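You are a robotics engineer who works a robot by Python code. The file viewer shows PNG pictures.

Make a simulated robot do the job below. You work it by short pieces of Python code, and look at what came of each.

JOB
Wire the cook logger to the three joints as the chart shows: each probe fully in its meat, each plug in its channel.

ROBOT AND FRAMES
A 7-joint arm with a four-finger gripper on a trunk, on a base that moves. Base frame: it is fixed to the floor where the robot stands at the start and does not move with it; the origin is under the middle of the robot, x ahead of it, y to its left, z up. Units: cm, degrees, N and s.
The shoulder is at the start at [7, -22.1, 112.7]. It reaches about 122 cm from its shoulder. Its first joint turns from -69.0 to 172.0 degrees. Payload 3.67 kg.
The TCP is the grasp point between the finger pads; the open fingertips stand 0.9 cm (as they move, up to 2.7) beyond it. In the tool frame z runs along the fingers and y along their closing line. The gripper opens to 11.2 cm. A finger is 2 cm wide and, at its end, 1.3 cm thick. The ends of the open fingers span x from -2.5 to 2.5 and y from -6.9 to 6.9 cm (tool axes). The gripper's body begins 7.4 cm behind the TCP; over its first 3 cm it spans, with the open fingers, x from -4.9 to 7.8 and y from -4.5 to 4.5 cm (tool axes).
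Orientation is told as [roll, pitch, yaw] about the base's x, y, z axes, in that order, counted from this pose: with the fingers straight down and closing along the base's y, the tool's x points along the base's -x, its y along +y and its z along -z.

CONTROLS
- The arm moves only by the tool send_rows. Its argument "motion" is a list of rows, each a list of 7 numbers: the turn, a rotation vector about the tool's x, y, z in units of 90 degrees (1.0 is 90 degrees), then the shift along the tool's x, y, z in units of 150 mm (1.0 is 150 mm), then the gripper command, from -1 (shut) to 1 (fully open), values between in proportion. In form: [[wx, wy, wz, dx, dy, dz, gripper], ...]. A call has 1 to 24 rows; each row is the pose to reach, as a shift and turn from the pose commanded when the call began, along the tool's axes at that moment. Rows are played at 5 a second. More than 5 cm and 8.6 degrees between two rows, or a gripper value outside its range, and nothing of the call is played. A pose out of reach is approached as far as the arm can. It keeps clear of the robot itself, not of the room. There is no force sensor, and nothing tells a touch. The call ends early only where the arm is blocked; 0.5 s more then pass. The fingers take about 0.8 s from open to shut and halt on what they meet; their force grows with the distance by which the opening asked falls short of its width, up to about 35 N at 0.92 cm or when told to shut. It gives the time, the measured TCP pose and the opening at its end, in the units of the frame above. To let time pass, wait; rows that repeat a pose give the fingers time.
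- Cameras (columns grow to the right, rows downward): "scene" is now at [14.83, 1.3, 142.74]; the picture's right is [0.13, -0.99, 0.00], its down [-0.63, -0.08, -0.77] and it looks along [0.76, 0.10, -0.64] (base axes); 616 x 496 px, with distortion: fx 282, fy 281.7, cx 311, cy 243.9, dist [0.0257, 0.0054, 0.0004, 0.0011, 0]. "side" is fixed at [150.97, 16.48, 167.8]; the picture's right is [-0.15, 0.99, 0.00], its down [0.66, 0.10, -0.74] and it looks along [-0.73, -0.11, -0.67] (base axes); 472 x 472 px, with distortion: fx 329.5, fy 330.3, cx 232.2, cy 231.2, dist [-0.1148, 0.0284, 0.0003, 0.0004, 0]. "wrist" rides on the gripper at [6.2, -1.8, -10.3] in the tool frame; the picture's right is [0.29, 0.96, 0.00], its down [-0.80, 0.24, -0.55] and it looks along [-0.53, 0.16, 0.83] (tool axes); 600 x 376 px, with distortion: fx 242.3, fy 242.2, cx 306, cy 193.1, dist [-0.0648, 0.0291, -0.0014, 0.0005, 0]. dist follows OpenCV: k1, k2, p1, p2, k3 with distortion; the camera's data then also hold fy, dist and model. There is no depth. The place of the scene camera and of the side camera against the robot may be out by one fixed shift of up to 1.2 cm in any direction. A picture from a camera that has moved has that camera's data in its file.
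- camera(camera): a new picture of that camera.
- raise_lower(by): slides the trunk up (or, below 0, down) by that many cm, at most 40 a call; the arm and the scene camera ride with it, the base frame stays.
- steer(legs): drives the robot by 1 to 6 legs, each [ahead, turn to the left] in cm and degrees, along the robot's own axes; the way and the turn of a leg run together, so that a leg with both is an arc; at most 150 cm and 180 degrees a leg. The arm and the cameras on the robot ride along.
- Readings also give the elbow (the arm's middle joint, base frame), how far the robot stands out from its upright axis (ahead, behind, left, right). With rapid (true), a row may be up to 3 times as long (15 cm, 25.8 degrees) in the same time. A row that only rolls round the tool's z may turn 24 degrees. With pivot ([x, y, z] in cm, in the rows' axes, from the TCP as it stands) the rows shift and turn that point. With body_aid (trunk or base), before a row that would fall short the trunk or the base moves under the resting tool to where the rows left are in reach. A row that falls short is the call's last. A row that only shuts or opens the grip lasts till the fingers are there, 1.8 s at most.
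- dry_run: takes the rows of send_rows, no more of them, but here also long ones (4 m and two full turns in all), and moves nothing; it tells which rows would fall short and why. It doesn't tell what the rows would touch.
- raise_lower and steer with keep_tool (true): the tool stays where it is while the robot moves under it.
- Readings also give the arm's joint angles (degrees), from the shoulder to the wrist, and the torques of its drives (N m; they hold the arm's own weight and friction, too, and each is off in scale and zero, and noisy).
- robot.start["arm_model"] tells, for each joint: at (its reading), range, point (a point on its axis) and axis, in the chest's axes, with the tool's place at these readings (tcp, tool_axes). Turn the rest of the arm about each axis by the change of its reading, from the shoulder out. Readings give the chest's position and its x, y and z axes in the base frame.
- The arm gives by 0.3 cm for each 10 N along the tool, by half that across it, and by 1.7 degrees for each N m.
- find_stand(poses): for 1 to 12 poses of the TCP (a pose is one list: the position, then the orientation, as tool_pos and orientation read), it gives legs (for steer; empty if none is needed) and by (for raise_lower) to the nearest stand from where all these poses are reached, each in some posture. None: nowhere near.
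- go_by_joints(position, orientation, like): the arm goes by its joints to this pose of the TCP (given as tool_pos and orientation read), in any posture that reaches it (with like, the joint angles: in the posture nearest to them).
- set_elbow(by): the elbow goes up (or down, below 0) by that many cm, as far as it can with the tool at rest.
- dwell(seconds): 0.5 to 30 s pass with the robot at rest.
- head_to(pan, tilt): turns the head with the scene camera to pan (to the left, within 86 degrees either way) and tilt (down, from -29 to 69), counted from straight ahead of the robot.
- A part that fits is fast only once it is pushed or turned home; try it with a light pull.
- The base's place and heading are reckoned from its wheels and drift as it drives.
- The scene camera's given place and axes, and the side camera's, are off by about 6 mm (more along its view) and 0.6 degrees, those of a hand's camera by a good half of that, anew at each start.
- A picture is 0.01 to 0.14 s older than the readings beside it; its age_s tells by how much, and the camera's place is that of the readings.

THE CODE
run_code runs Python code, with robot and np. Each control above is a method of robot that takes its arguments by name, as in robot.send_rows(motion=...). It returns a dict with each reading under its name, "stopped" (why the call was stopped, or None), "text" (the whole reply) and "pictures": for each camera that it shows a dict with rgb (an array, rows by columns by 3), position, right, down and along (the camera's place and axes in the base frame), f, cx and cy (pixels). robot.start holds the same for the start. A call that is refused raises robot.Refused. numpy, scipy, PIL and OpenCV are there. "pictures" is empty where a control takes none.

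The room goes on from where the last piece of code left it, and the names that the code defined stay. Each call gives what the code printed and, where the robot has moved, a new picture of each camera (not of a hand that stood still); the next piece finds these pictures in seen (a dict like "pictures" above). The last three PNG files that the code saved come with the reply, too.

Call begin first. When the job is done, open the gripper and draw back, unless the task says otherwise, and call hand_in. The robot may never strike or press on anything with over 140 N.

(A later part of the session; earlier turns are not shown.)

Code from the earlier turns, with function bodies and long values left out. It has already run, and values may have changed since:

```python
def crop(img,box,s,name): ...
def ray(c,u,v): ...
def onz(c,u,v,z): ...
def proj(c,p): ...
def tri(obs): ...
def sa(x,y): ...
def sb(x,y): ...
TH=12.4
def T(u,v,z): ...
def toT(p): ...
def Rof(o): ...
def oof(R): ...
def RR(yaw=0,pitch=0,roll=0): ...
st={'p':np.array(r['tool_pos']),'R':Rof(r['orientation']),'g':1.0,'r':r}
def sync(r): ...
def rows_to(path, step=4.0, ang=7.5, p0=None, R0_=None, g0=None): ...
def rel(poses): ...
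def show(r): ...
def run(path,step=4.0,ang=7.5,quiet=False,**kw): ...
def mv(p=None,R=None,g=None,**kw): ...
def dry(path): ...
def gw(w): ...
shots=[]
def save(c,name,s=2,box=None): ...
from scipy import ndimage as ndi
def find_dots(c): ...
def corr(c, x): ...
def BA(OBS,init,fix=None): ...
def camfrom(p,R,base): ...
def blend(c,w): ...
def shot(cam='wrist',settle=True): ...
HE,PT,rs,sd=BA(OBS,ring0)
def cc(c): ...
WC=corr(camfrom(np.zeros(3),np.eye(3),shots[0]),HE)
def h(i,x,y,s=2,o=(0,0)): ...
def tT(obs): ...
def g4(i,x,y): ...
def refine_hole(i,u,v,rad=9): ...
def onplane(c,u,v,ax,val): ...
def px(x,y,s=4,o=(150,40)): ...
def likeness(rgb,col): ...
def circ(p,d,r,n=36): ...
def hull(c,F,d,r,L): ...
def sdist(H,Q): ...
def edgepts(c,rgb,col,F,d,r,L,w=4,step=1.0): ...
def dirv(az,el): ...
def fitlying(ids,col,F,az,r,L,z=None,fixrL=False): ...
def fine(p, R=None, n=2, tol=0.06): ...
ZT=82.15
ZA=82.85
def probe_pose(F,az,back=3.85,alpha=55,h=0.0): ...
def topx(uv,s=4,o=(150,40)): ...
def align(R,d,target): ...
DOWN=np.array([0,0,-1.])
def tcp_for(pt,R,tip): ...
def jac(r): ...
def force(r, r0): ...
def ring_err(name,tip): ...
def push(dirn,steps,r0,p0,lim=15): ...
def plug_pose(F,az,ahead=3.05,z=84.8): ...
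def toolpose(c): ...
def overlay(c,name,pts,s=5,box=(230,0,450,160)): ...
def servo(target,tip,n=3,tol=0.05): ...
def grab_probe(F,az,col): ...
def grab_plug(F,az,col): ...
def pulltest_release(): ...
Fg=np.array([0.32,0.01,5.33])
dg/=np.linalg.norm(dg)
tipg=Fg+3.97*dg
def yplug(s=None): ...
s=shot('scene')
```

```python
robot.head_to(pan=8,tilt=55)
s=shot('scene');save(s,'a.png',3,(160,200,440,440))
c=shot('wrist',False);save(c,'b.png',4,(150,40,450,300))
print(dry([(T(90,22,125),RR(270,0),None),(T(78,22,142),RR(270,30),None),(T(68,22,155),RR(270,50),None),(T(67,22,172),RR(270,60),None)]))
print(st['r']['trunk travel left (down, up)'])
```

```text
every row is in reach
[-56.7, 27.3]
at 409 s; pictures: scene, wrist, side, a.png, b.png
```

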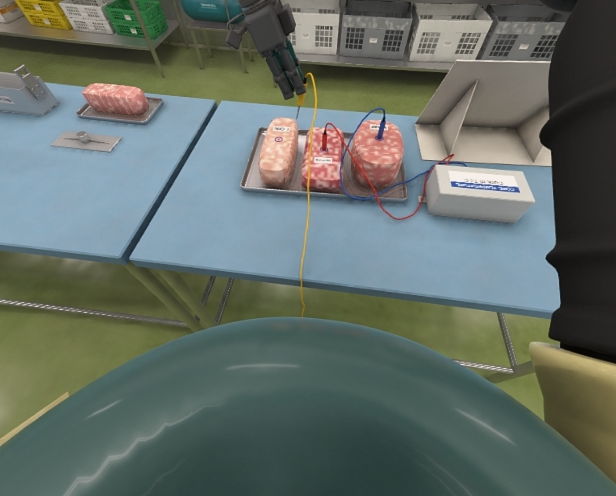

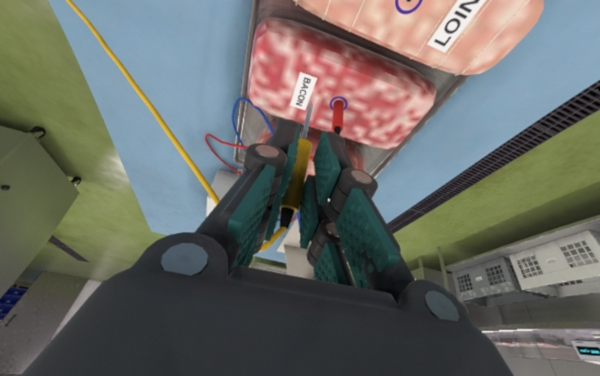

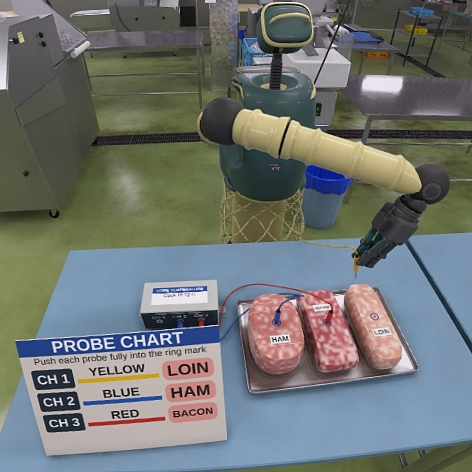

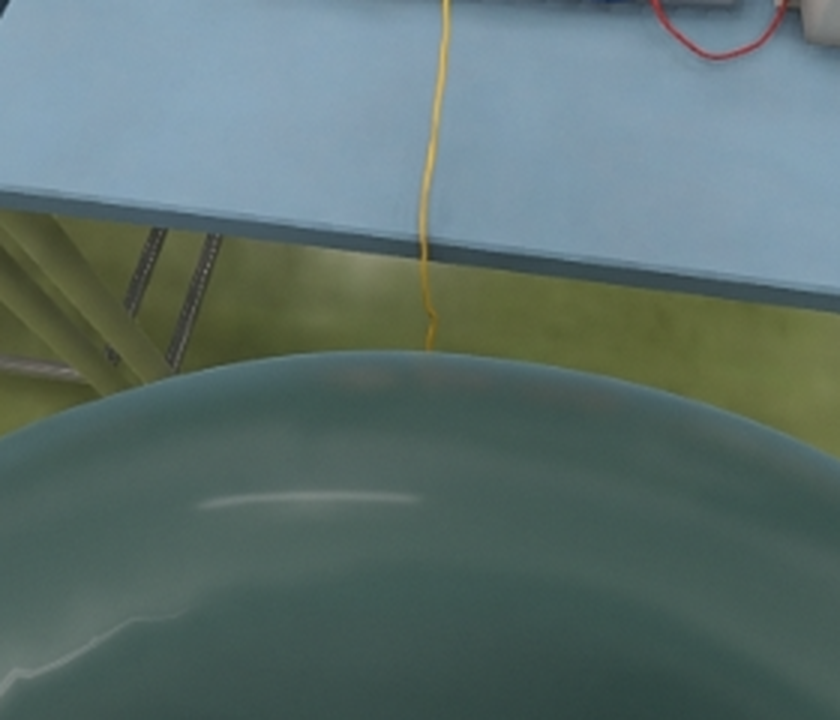

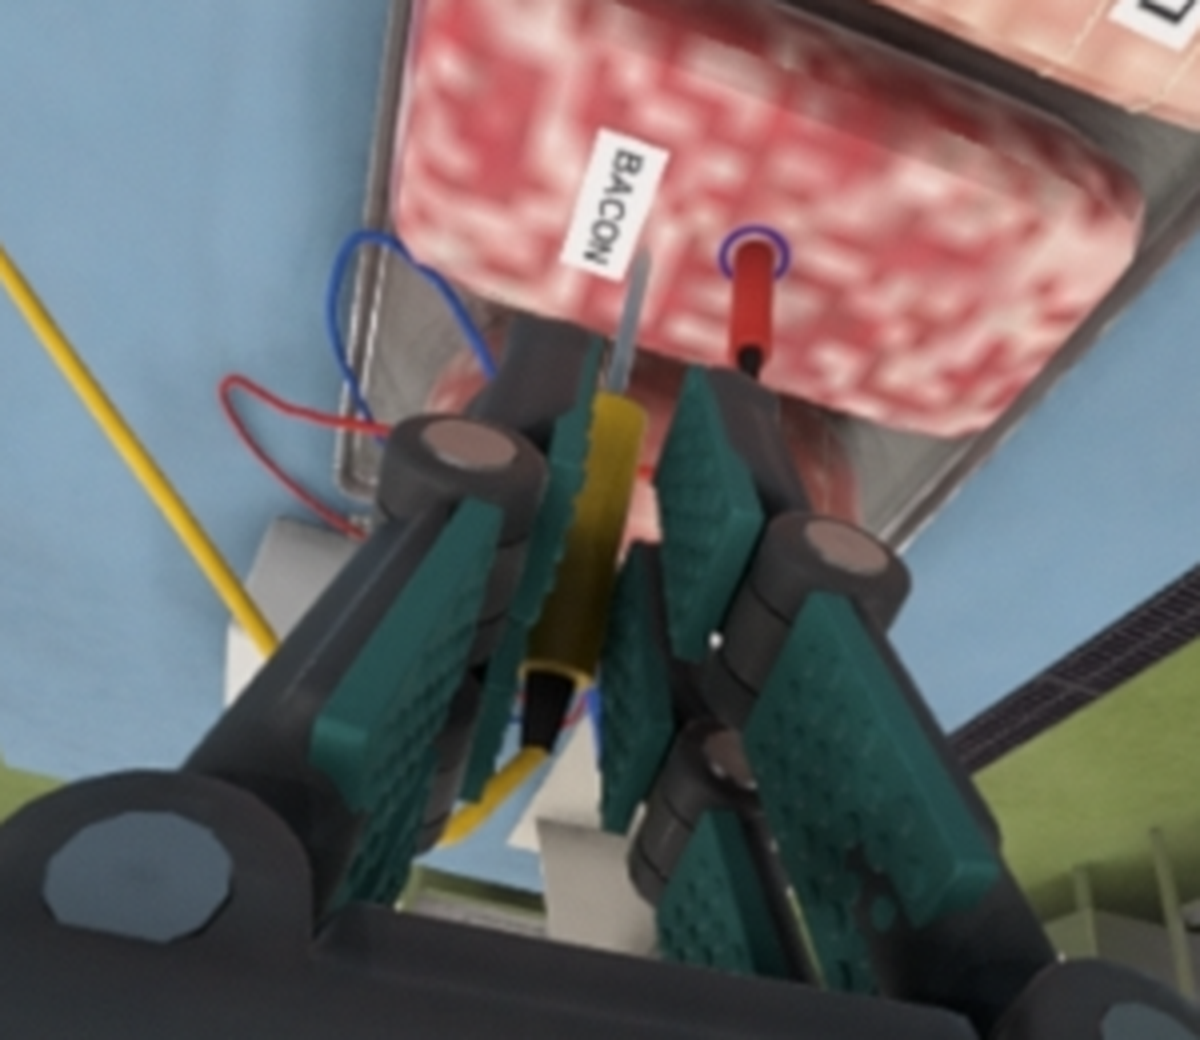

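```python
robot.head_to(pan=8,tilt=35)
run([(T(90,22,125),RR(270,0),None),(T(78,22,142),RR(270,30),None),(T(67,22,152),RR(270,50),None)],step=1.5,ang=4)
s=shot('scene');save(s,'a.png',3,(160,200,440,490))
```

```text
t 418.2 T [ 66.92  22.1  152.08] ori [ -0.1  50.1 -89.8] err [-0.08  0.1   0.08] aerr [0.1  0.06 0.28] w 1.43 stop None 
  q [129.1, 29.4, 109.4, 99.6, 137.2, 66.6, -2.5] elb [ 63.04 -36.51 142.2 ]
at 419 s; pictures: scene, wrist, side, a.png
```

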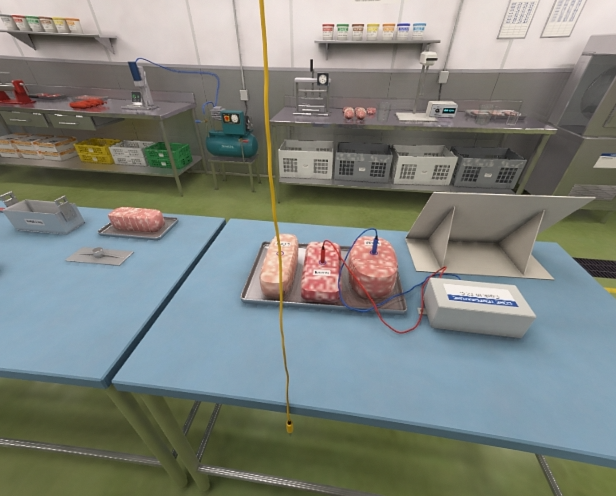

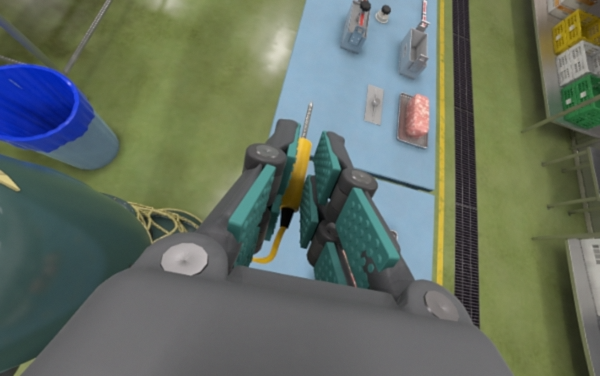

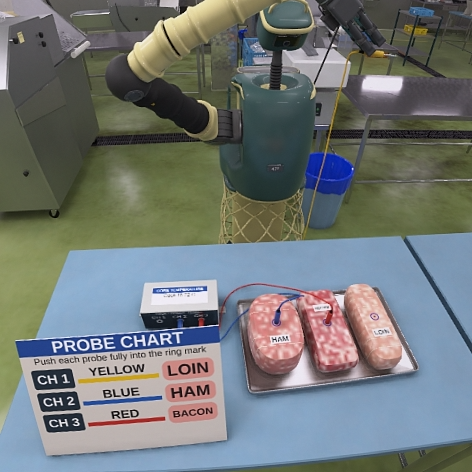

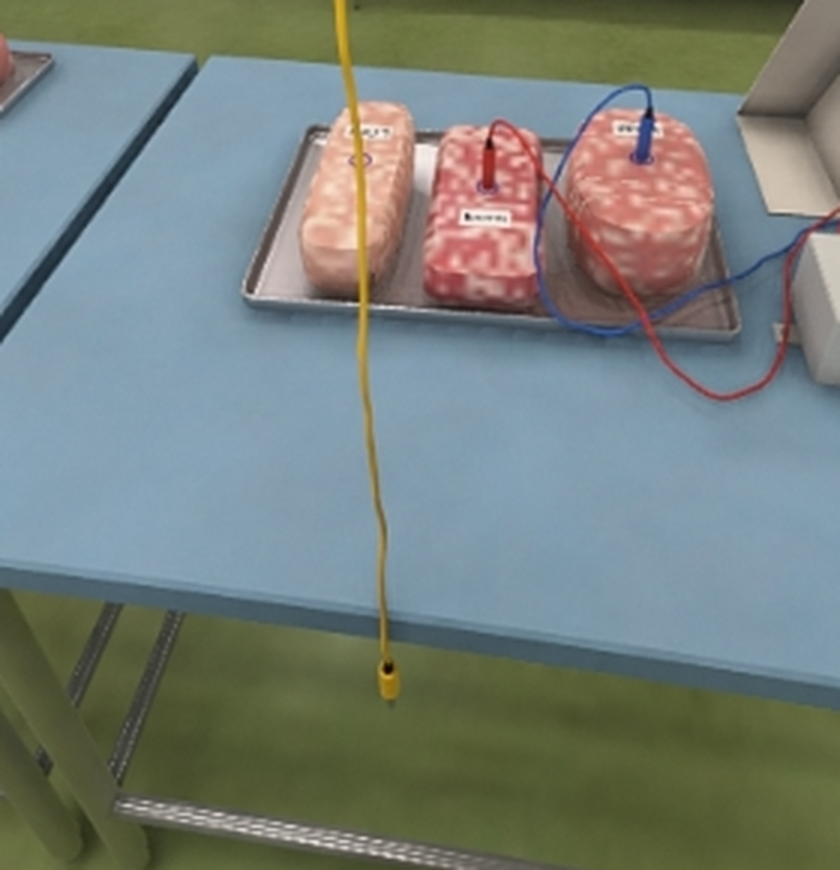

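```python
run([(T(63.5,22,156),RR(270,52),None),(T(63.5,22,170),RR(270,58),None)],step=1.0,ang=4)
robot.dwell(seconds=1.5)
s=shot('scene');save(s,'a.png',3,(160,200,440,490))
s2=shot('side',False);save(s2,'b.png',4,(220,120,420,320))
```

```text
t 423.3 T [ 63.4   21.93 170.09] ori [ -0.2  58.1 -90. ] err [-0.1  -0.07  0.09] aerr [0.1  0.11 0.17] w 1.43 stop None 
  q [136.8, 23.3, 114.8, 81.3, 141.8, 72.1, -2.1] elb [ 59.5  -31.54 148.41]
at 425 s; pictures: scene, wrist, side, a.png, b.png
```

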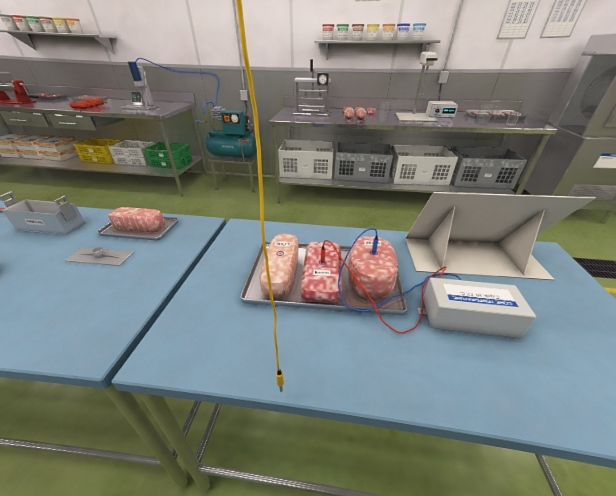

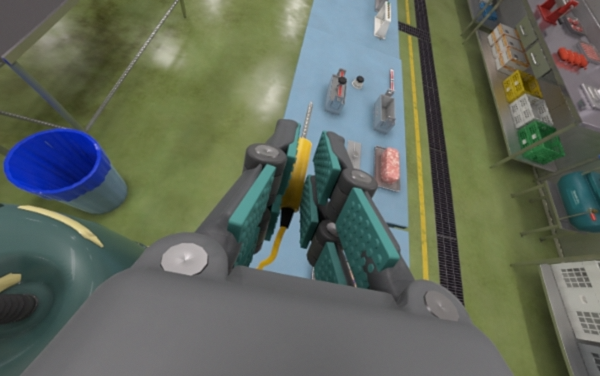

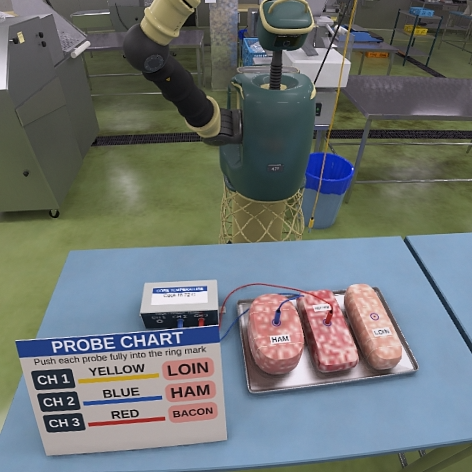

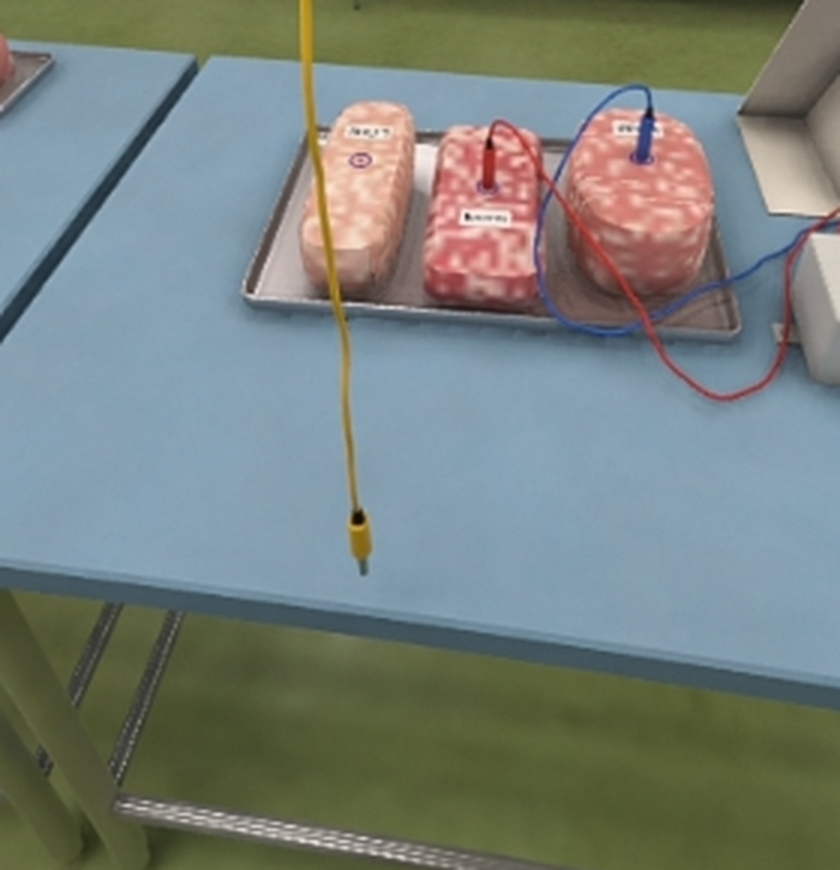

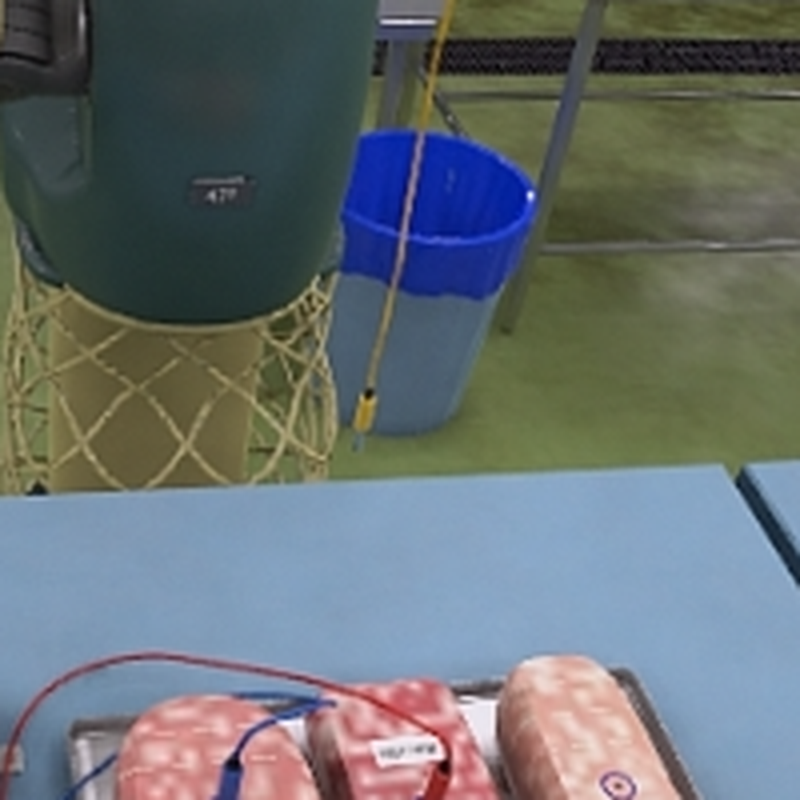

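```python
print('plug tip',tT([(s,160+363/3,200+575/3),(s2,220+359/4,120+450/4)]))
for yaw,pit in[(270,58),(240,58),(220,58)]:
    print(yaw,dry([(T(77,0,170),RR(yaw,pit),None),(T(77,-30,168),RR(yaw,pit),None),(T(77,-22,156),RR(yaw,pit),None),(T(78,0,134),RR(260,40),None),(T(82,20,112),RR(270,0),None)]))
```

```text
plug tip (array([63.38, 18.77, 86.16]), [0.78, 0.78])
270 every row is in reach
240 every row is in reach
220 every row is in reach
at 425 s; pictures: scene, wrist, side
```

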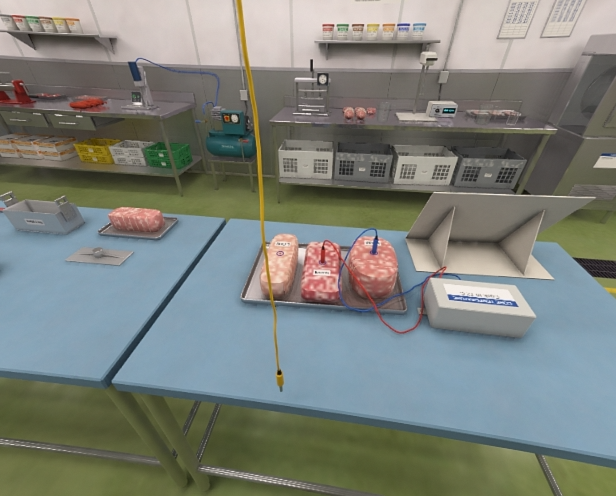

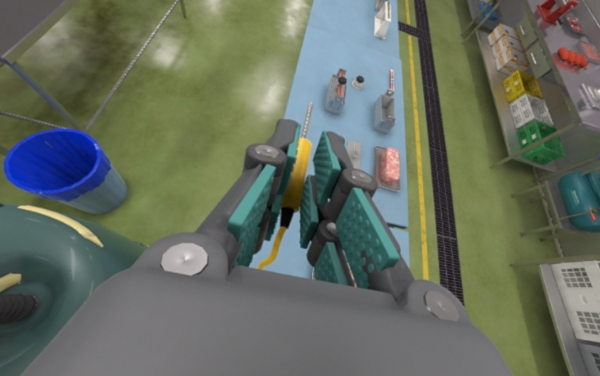

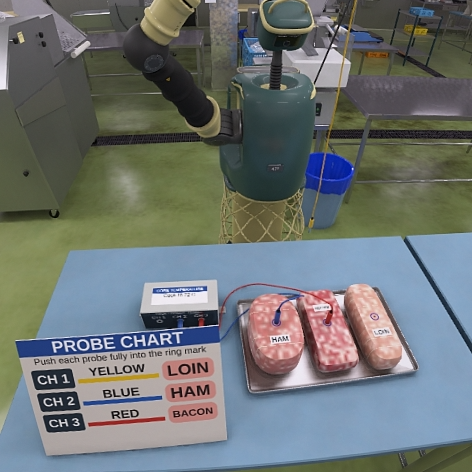

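```python
robot.head_to(pan=-15,tilt=38)
run([(T(66,20,171),None,None)],step=0.6,quiet=True)
run([(T(73,0,171),None,None),(T(75,-20,171),None,None),(T(77,-32,170),None,None)],step=1.1)
run([(T(77.3,-34,168),None,None)],step=0.4)
robot.dwell(seconds=4)
s=shot('scene');save(s,'a.png',3,(220,180,540,420))
s2=shot('side',False);save(s2,'b.png',4,(50,160,250,340))
```

```text
t 441.2 T [ 76.98 -32.1  170.13] ori [ -0.3  58.1 -90.2] err [-0.02 -0.1   0.13] aerr [0.1  0.16 0.05] w 1.43 stop None 
  q [135.6, 46.4, 110.0, 50.8, 150.1, 115.3, -32.2] elb [ 52.91 -49.42 140.05]
t 443.4 T [ 77.21 -33.81 167.99] ori [ -0.3  58.1 -90.2] err [-0.09  0.19 -0.01] aerr [0.1  0.16 0.05] w 1.43 stop None 
  q [134.2, 48.8, 110.0, 52.9, 150.2, 115.3, -33.3] elb [ 52.5  -50.78 138.65]
at 449 s; pictures: scene, wrist, side, a.png, b.png
```

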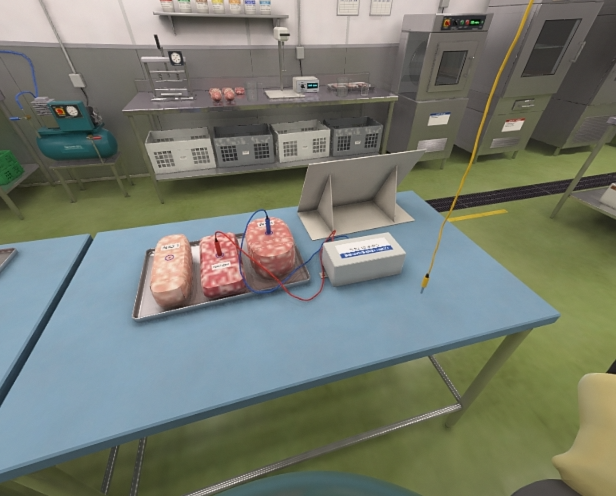

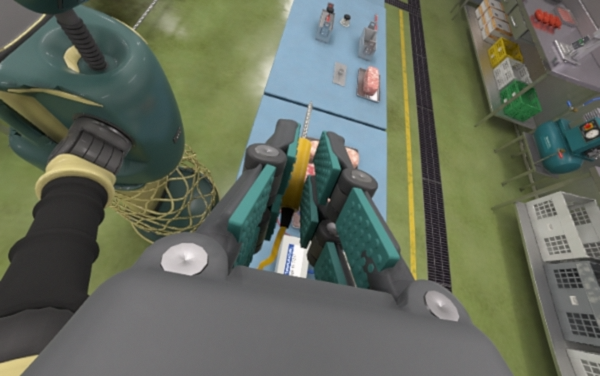

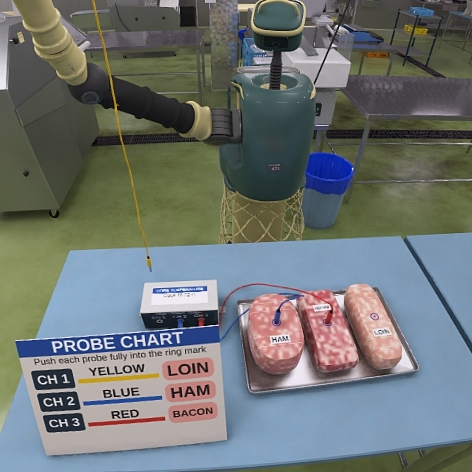

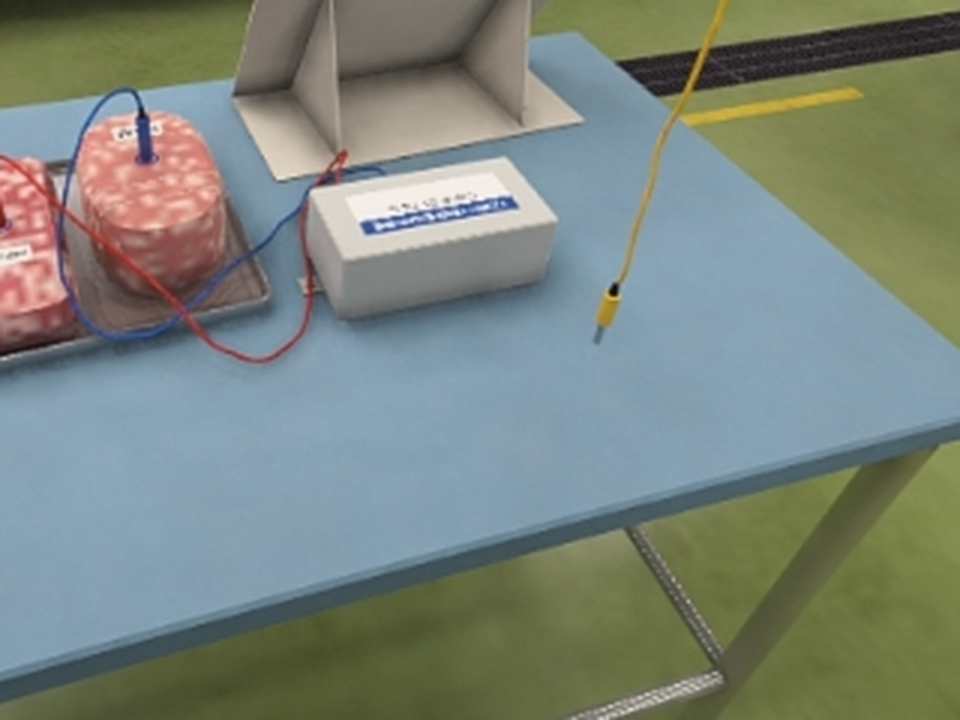

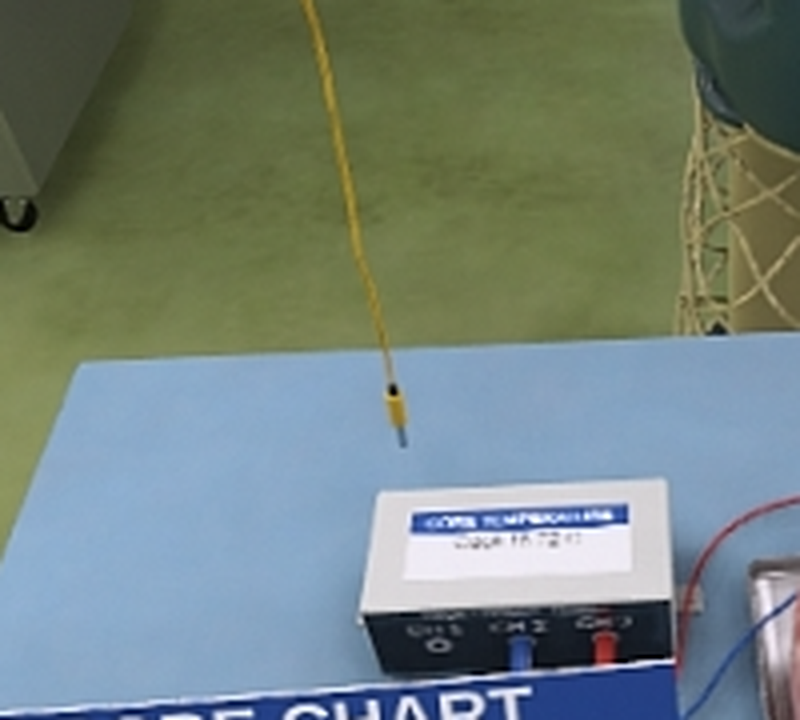

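```python
print('plug tip',tT([(s,220+597/3,180+344/3),(s2,50+404/4,160+447/4)]))
run([(T(77.3,-33,165.6),None,None),(T(77.3,-27,164.8),None,None),(T(77.3,-18,160),None,None),(T(77.3,-11,153),RR(270,55),None)],step=0.7)
s=shot('scene');save(s,'a.png',3,(180,180,540,420))
```

```text
plug tip (array([ 77.73, -37.89,  83.88]), [1.2, 1.2])
t 458.4 T [ 77.29 -11.2  152.99] ori [  0.   55.  -89.9] err [-0.01 -0.2  -0.01] aerr [ 0.  -0.   0.1] w 1.43 stop None 
  q [125.3, 54.0, 106.8, 91.3, 149.2, 85.0, -27.2] elb [ 53.97 -53.9  132.04]
at 459 s; pictures: scene, wrist, side, a.png
```

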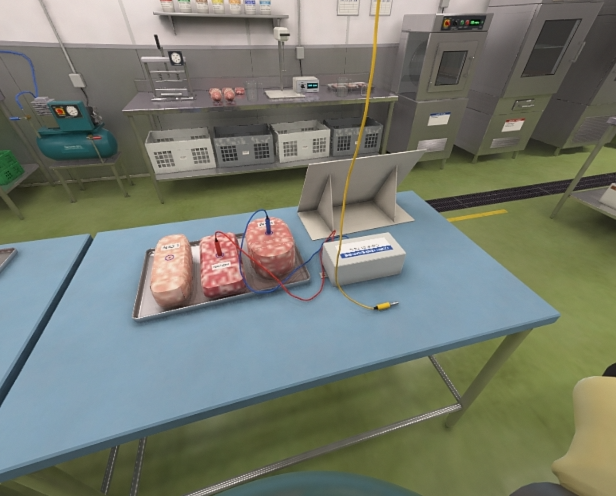

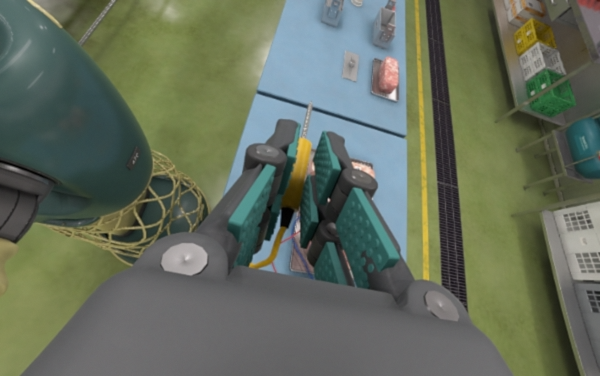

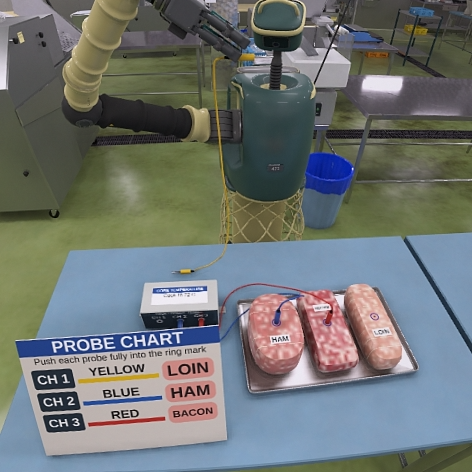

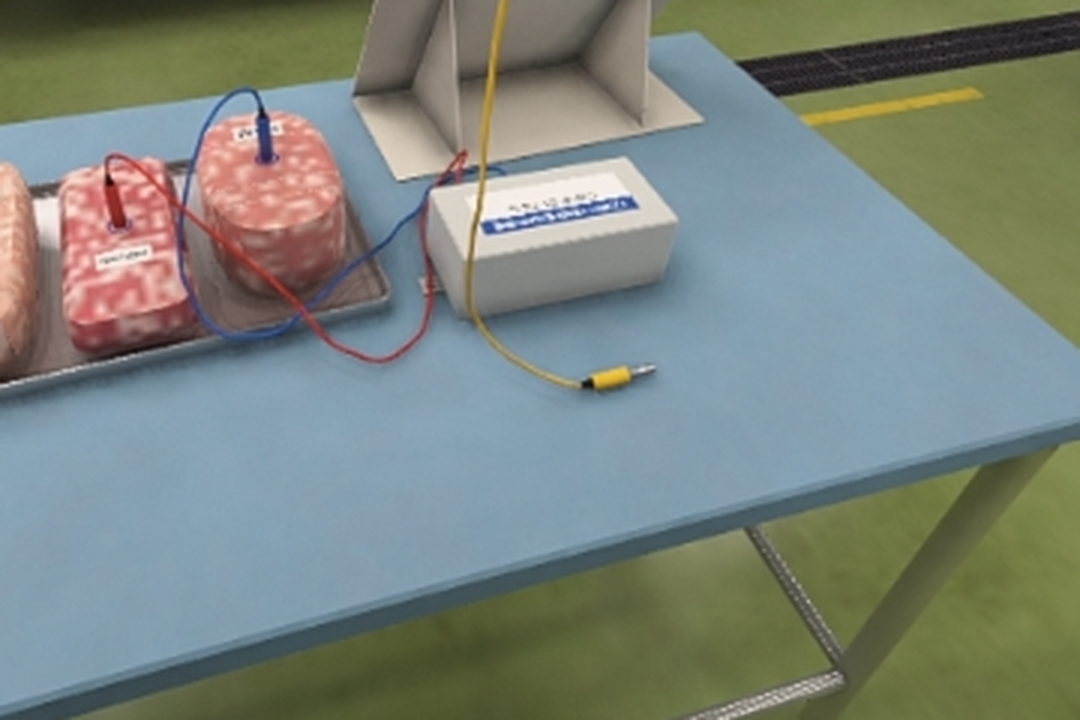

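```python
def yplug(near):
    s=shot('scene');lk=likeness(s['rgb'],'yellow');im=s['rgb'].astype(int)
    m=(lk>0.55)&(im[...,0]>im[...,1]+10);e=proj(s,T(*near));yy,xx=np.indices(m.shape);m&=np.hypot(xx-e[0],yy-e[1])<45
    m=ndi.binary_opening(m,np.ones((4,4)));lab,n=ndi.label(m)
    if not n: return None
    k=np.argmax(ndi.sum(m,lab,range(1,n+1)))+1;y,x=ndi.center_of_mass(lab==k)
    return toT(onz(s,x,y,ZA))
yp=yplug([76,-25,ZA]);print(yp)
for pos,R in[(T(78.5,-3,146),RR(270,48)),(T(80,5,139),RR(270,40)),(T(83,12,132),RR(270,30)),(T(86,18,125),RR(270,18)),(T(90,22,119),RR(270,5))]:
    mv(pos,R,step=1.2,ang=3,quiet=True);yp=yplug(yp);print(yp)
    if yp is None or yp[0]<72: print('halt');break
s=shots[-1];save(s,'a.png',3,(120,150,500,420))
```

```text
[ 77.33 -25.68  82.85]
[ 77.3  -25.81  82.85]
[ 77.3  -25.81  82.85]
[ 77.28 -25.78  82.85]
[ 77.25 -25.6   82.85]
[ 77.23 -25.72  82.85]
at 474 s; pictures: scene, wrist, side, a.png
```

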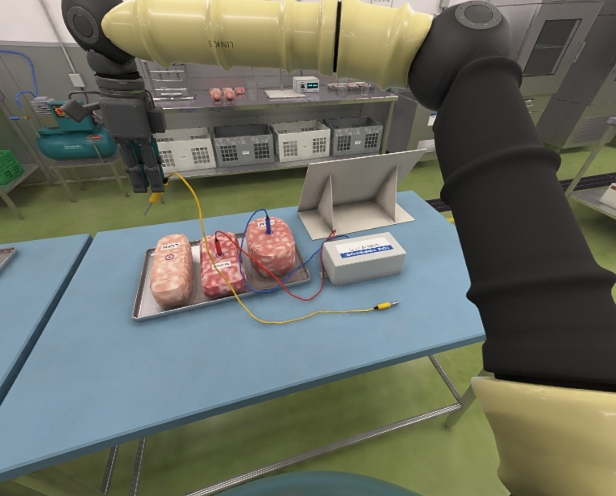

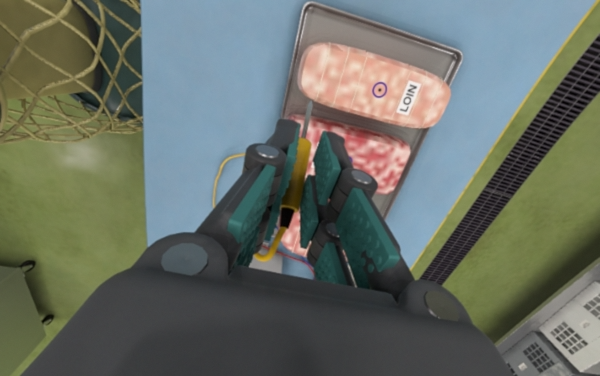

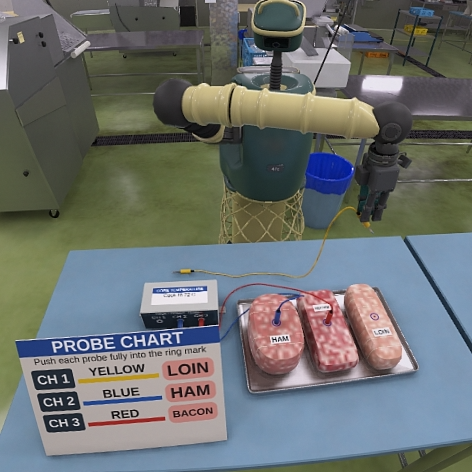

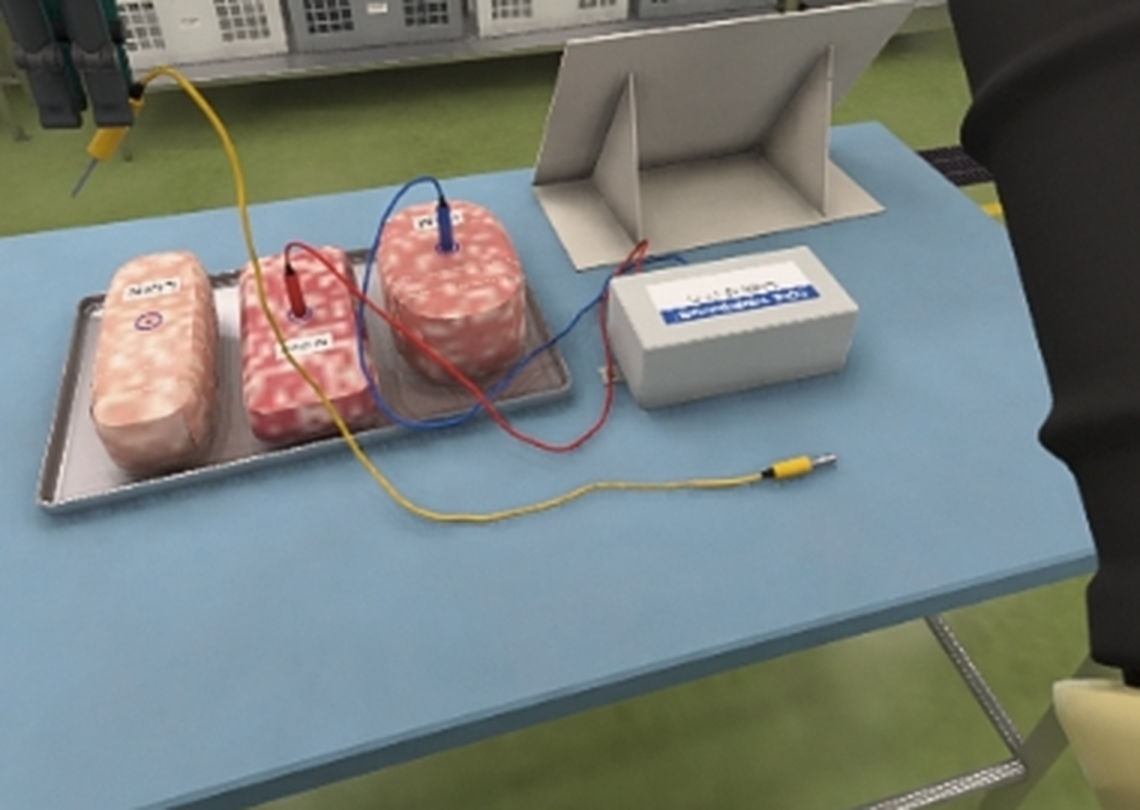

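```python
loin=PT['loin']
Ri=align(RR(290,-35),dg,DOWN)
print(dry([(T(94,26,113),RR(277,-10),None),(tcp_for(loin+[0,0,7],Ri,tipg),Ri,None),(tcp_for(loin+[0,0,-5],Ri,tipg),Ri,None)]))
for pos,R in[(T(94,26,113),RR(277,-10)),(T(98,29,108),RR(284,-25)),(tcp_for(loin+[0,0,4.5],Ri,tipg),Ri),(tcp_for(loin+[0,0,2],Ri,tipg),Ri)]:
    mv(pos,R,step=1.0,ang=3,quiet=True);yq=yplug(yp);print(yq)
    if yq is not None and yq[0]<72: raise RuntimeError('plug near edge')
for hgt in(1.3,1.3):
    e,c=ring_err('loin',tipg);print('ring - tip',toT(e))
    mv(st['p']+e+[0,0,hgt],step=0.6,quiet=True)
e,c=ring_err('loin',tipg);print('ring - tip',toT(e))
mv(st['p']+e*[.7,.7,1]+[0,0,0.5],step=0.4)
c=shot();save(c,'a.png',8,(255,55,375,165));print(topx(proj(WC,tipg),8,(255,55)),topx(proj(WC,tipg+0.5*dg),8,(255,55)))
```

```text
every row is in reach
[ 77.23 -25.71  82.85]
None
None
None
ring - tip [-0.03  0.09 -2.03]
ring - tip [ 0.   -0.09 -1.38]
ring - tip [-0.01  0.03 -1.22]
t 487.2 T [100.78  30.34  98.96] ori [ -0.1 -35.3 -69.9] err [-0.09  0.11 -0.03] aerr [-0.09  0.05  0.04] w 1.43 stop None 
  q [112.3, -13.8, 61.2, 62.0, 102.1, 98.6, -43.7] elb [ 73.66   1.54 129.04]
[447.73 359.94] [455.83 321.4 ]
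at 488 s; pictures: scene, wrist, side, a.png
```

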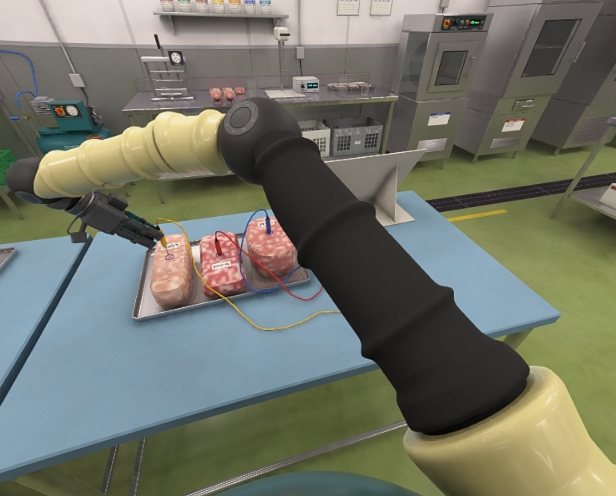

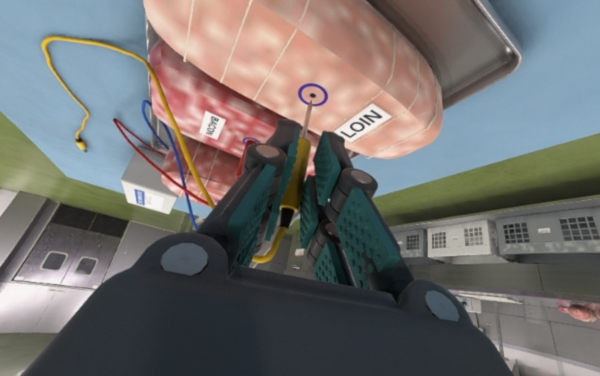

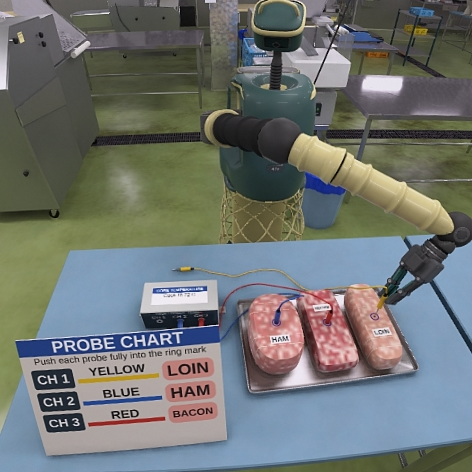

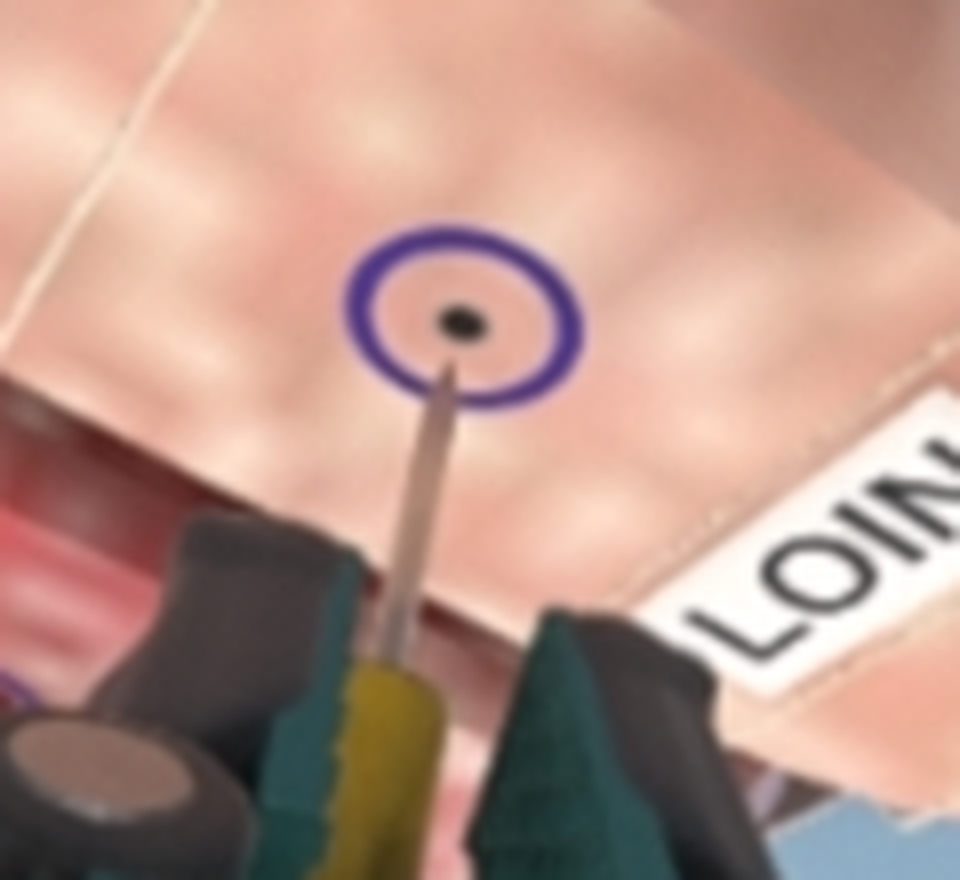

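```python
r0=robot.dwell(seconds=0.5);p0=(st['p'].copy(),np.array(r0['tool_pos']))
ok=push(DOWN,[.3,.3,.3,.4],r0,p0,9)
c=shot();save(c,'a.png',8,(255,55,375,165))
if ok:
    push(DOWN,[.6,.6,.6,.5,.4,.3,.2,.2,.15,.15,.15,.15],r0,p0,13)
    c=shot();save(c,'b.png',8,(255,85,375,195));p,R=toolpose(c);print('handle front',toT(p+R@Fg),toT(loin))
```

```text
cmd 0.30 got [ 0.06 -0.2  -0.16] F [-0.1  0.4 -0. ] w 1.43 ori [-0.09  0.05  0.04]
cmd 0.60 got [ 0.06 -0.11 -0.62] F [-0.4 -0.4  0.3] w 1.43 ori [-0.09  0.05  0.04]
cmd 0.90 got [ 0.12 -0.04 -0.84] F [-1.4 -1.2 -0.2] w 1.43 ori [ 0.22  0.08 -0.1 ]
cmd 1.30 got [ 0.04 -0.08 -1.16] F [-1.  -0.3  1. ] w 1.43 ori [0.03 0.01 0.  ]
cmd 1.90 got [ 0.13 -0.13 -1.93] F [-1.2 -0.3  0.8] w 1.43 ori [ 0.    0.09 -0.06]
cmd 2.50 got [ 0.14 -0.08 -2.37] F [-0.8 -0.4 -1.7] w 1.43 ori [0.1  0.12 0.04]
cmd 3.10 got [ 0.14 -0.09 -2.85] F [ 0.1  0.7 -4.6] w 1.43 ori [-0.13 -0.13 -0.04]
cmd 3.60 got [ 0.16 -0.08 -3.43] F [ 0.2  1.1 -4.7] w 1.43 ori [-0.28 -0.02 -0.16]
cmd 4.00 got [ 0.15 -0.05 -3.64] F [-1.4  0.7 -4.8] w 1.43 ori [-0.22 -0.17  0.06]
cmd 4.30 got [ 0.11 -0.06 -4.08] F [-0.3  1.2 -5. ] w 1.43 ori [-0.25 -0.09  0.1 ]
cmd 4.50 got [ 0.25 -0.03 -4.27] F [-0.6  0.5 -4.5] w 1.43 ori [-0.06 -0.02  0.  ]
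cmd 4.70 got [ 0.11 -0.05 -4.47] F [-0.4  0.6 -4.8] w 1.43 ori [-0.16 -0.06  0.1 ]
cmd 4.85 got [ 0.15 -0.1  -4.53] F [-2.7  1.5 -6.5] w 1.43 ori [-0.29 -0.28  0.22]
cmd 5.00 got [ 0.17 -0.08 -4.54] F [-0.5  2.  -9.6] w 1.43 ori [-0.41 -0.24  0.06]
cmd 5.15 got [ 0.17 -0.07 -4.54] F [  0.4   2.5 -12.2] w 1.43 ori [-0.53 -0.19  0.  ]
cmd 5.30 got [ 0.16 -0.06 -4.55] F [  0.3   2.6 -14.4] w 1.43 ori [-0.6  -0.31  0.06]
limit
handle front [101.92  27.62  89.91] [101.86  27.58  90.  ]
at 507 s; pictures: scene, wrist, side, a.png, b.png
```

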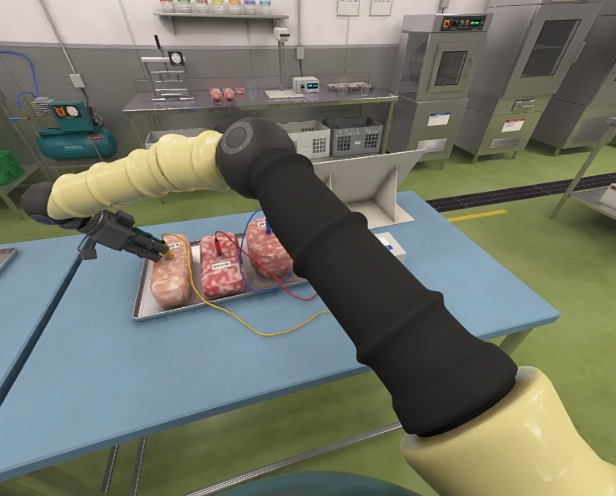

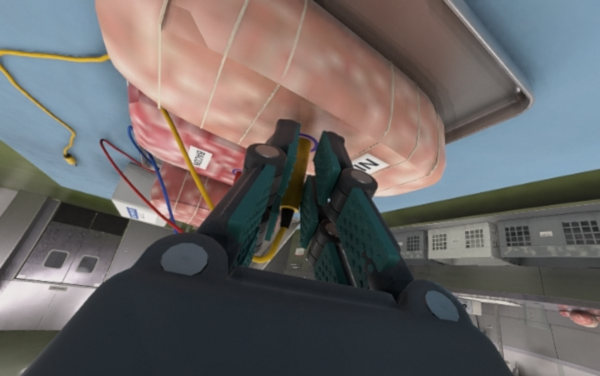

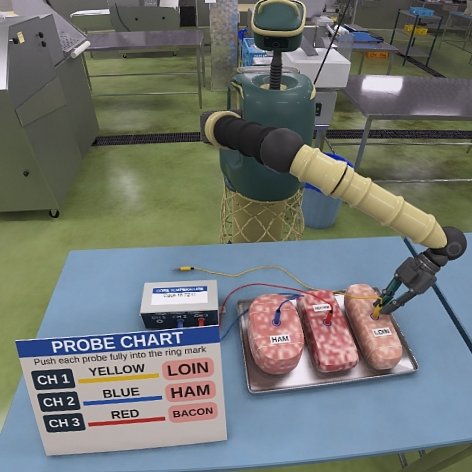

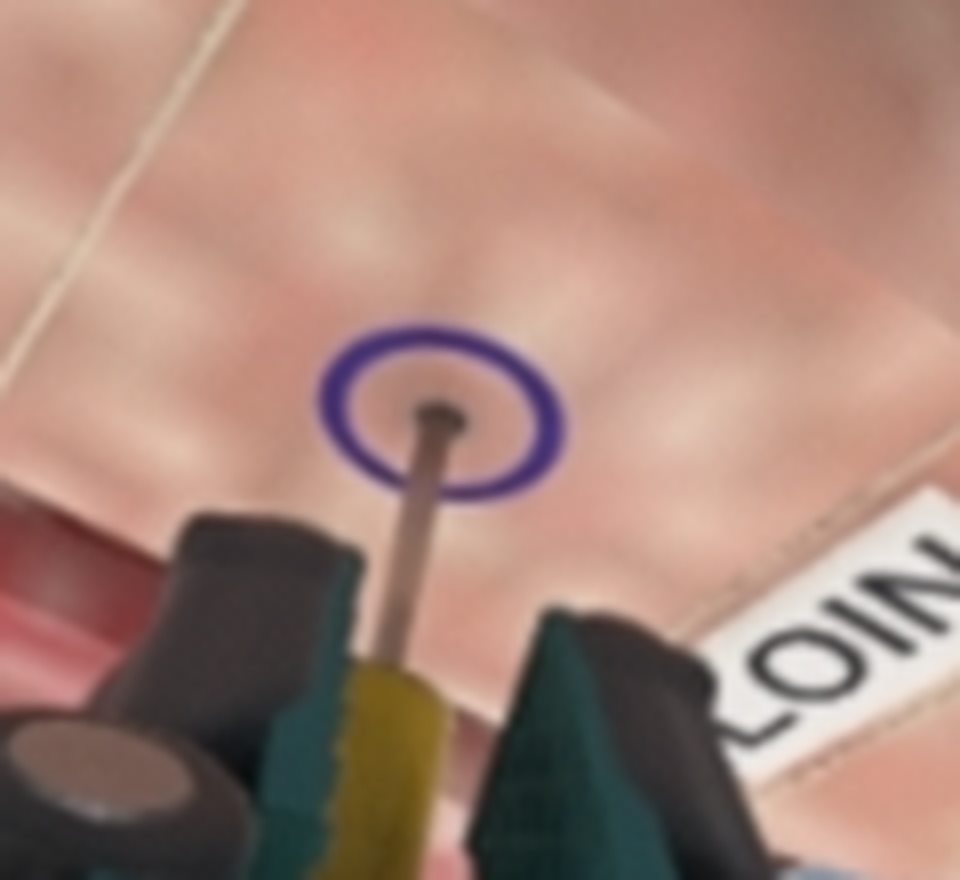

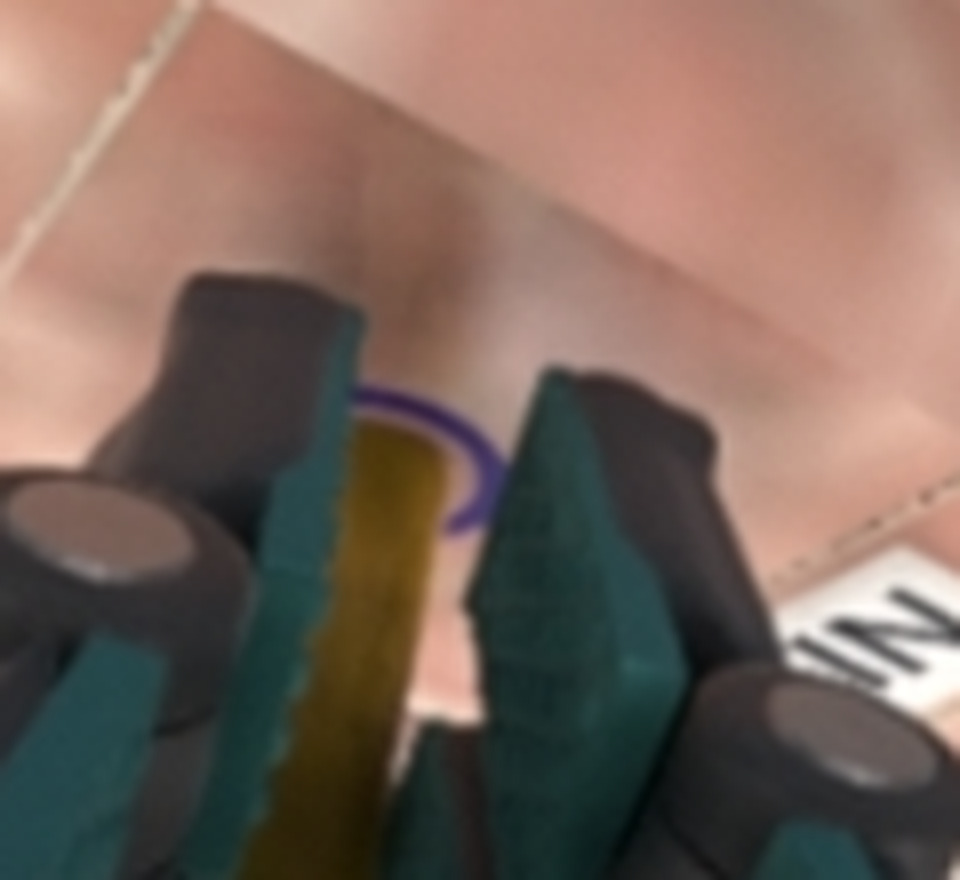

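```python
push(-DOWN,[.35,.25],r0,p0,18)
mv(g=gw(3.6));robot.dwell(seconds=0.5)
mv(st['p']-st['R'][:,2]*3+[0,0,0.3],step=1)
c=shot();save(c,'a.png',5,(200,40,400,240))
mv(st['p']-st['R'][:,2]*3+[0,0,6],step=2)
run([(T(90,28,112),RR(-80,-10),None),(T(78,-10,112),RR(-90),None),(T(74,-44,112),RR(-90),gw(2.8))])
q=st['r']['joint angles']
like=q[:4]+[q[4]-180,-q[5],-56]
r=robot.go_by_joints(position=list(map(float,T(74,-44,112))),orientation=[0,0,90+TH],like=like)
sync(r);st['p']=T(74,-44,112);st['R']=RR(90);show(r)
s=shot('scene');save(s,'b.png',3,(120,150,500,420));print(yplug([75,-25,ZA]))
```

```text
cmd -4.95 got [ 0.16 -0.08 -4.54] F [-1.8 -1.  -9.4] w 1.43 ori [-0.48 -0.35  0.02]
cmd -4.70 got [ 0.18 -0.09 -4.53] F [-0.4  0.8 -3.2] w 1.43 ori [-0.25 -0.09  0.  ]
t 509.4 T [100.86  30.31  94.2 ] ori [  0.  -35.5 -70. ] err [ 0.    0.08 -0.09] aerr [-0.25 -0.09  0.  ] w 3.55 stop None 
  q [109.4, -14.4, 59.6, 62.2, 100.7, 96.6, -42.0] elb [ 74.39   1.91 126.46]
t 511.1 T [100.2   31.96  97.05] ori [ -0.1 -35.3 -69.8] err [-0.07  0.1   0.01] aerr [-0.09  0.05  0.14] w 3.55 stop None 
  q [110.7, -15.7, 60.9, 60.6, 101.7, 98.4, -42.8] elb [ 73.55   3.06 127.25]
t 513.1 T [ 99.75  33.5  105.33] ori [ -0.1 -35.3 -69.8] err [ 0.07  0.02 -0.16] aerr [-0.09  0.05  0.14] w 3.55 stop None 
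  q [115.1, -17.0, 64.0, 57.0, 103.7, 103.1, -46.3] elb [ 71.78   4.06 131.04]
t 518.8 T [ 73.93 -43.99 112.15] ori [  0.    0.  -90.1] err [-0.07  0.01  0.15] aerr [ 0.   0.  -0.1] w 2.78 stop None 
  q [134.0, 83.8, 70.2, 115.0, 104.9, 109.6, -57.1] elb [ 34.12 -65.27 117.32]
t 526.6 T [ 74.07 -44.   112.03] ori [-0.2 -0.2 90.3] err [ 0.07 -0.    0.03] aerr [ 0.2 -0.2  0.3] w 2.78 stop None 
  q [124.1, 84.5, 79.7, 115.5, -76.3, -109.7, -57.2] elb [ 34.66 -65.41 117.28]
[ 76.14 -25.71  82.85]
at 528 s; pictures: scene, wrist, side, a.png, b.png
```

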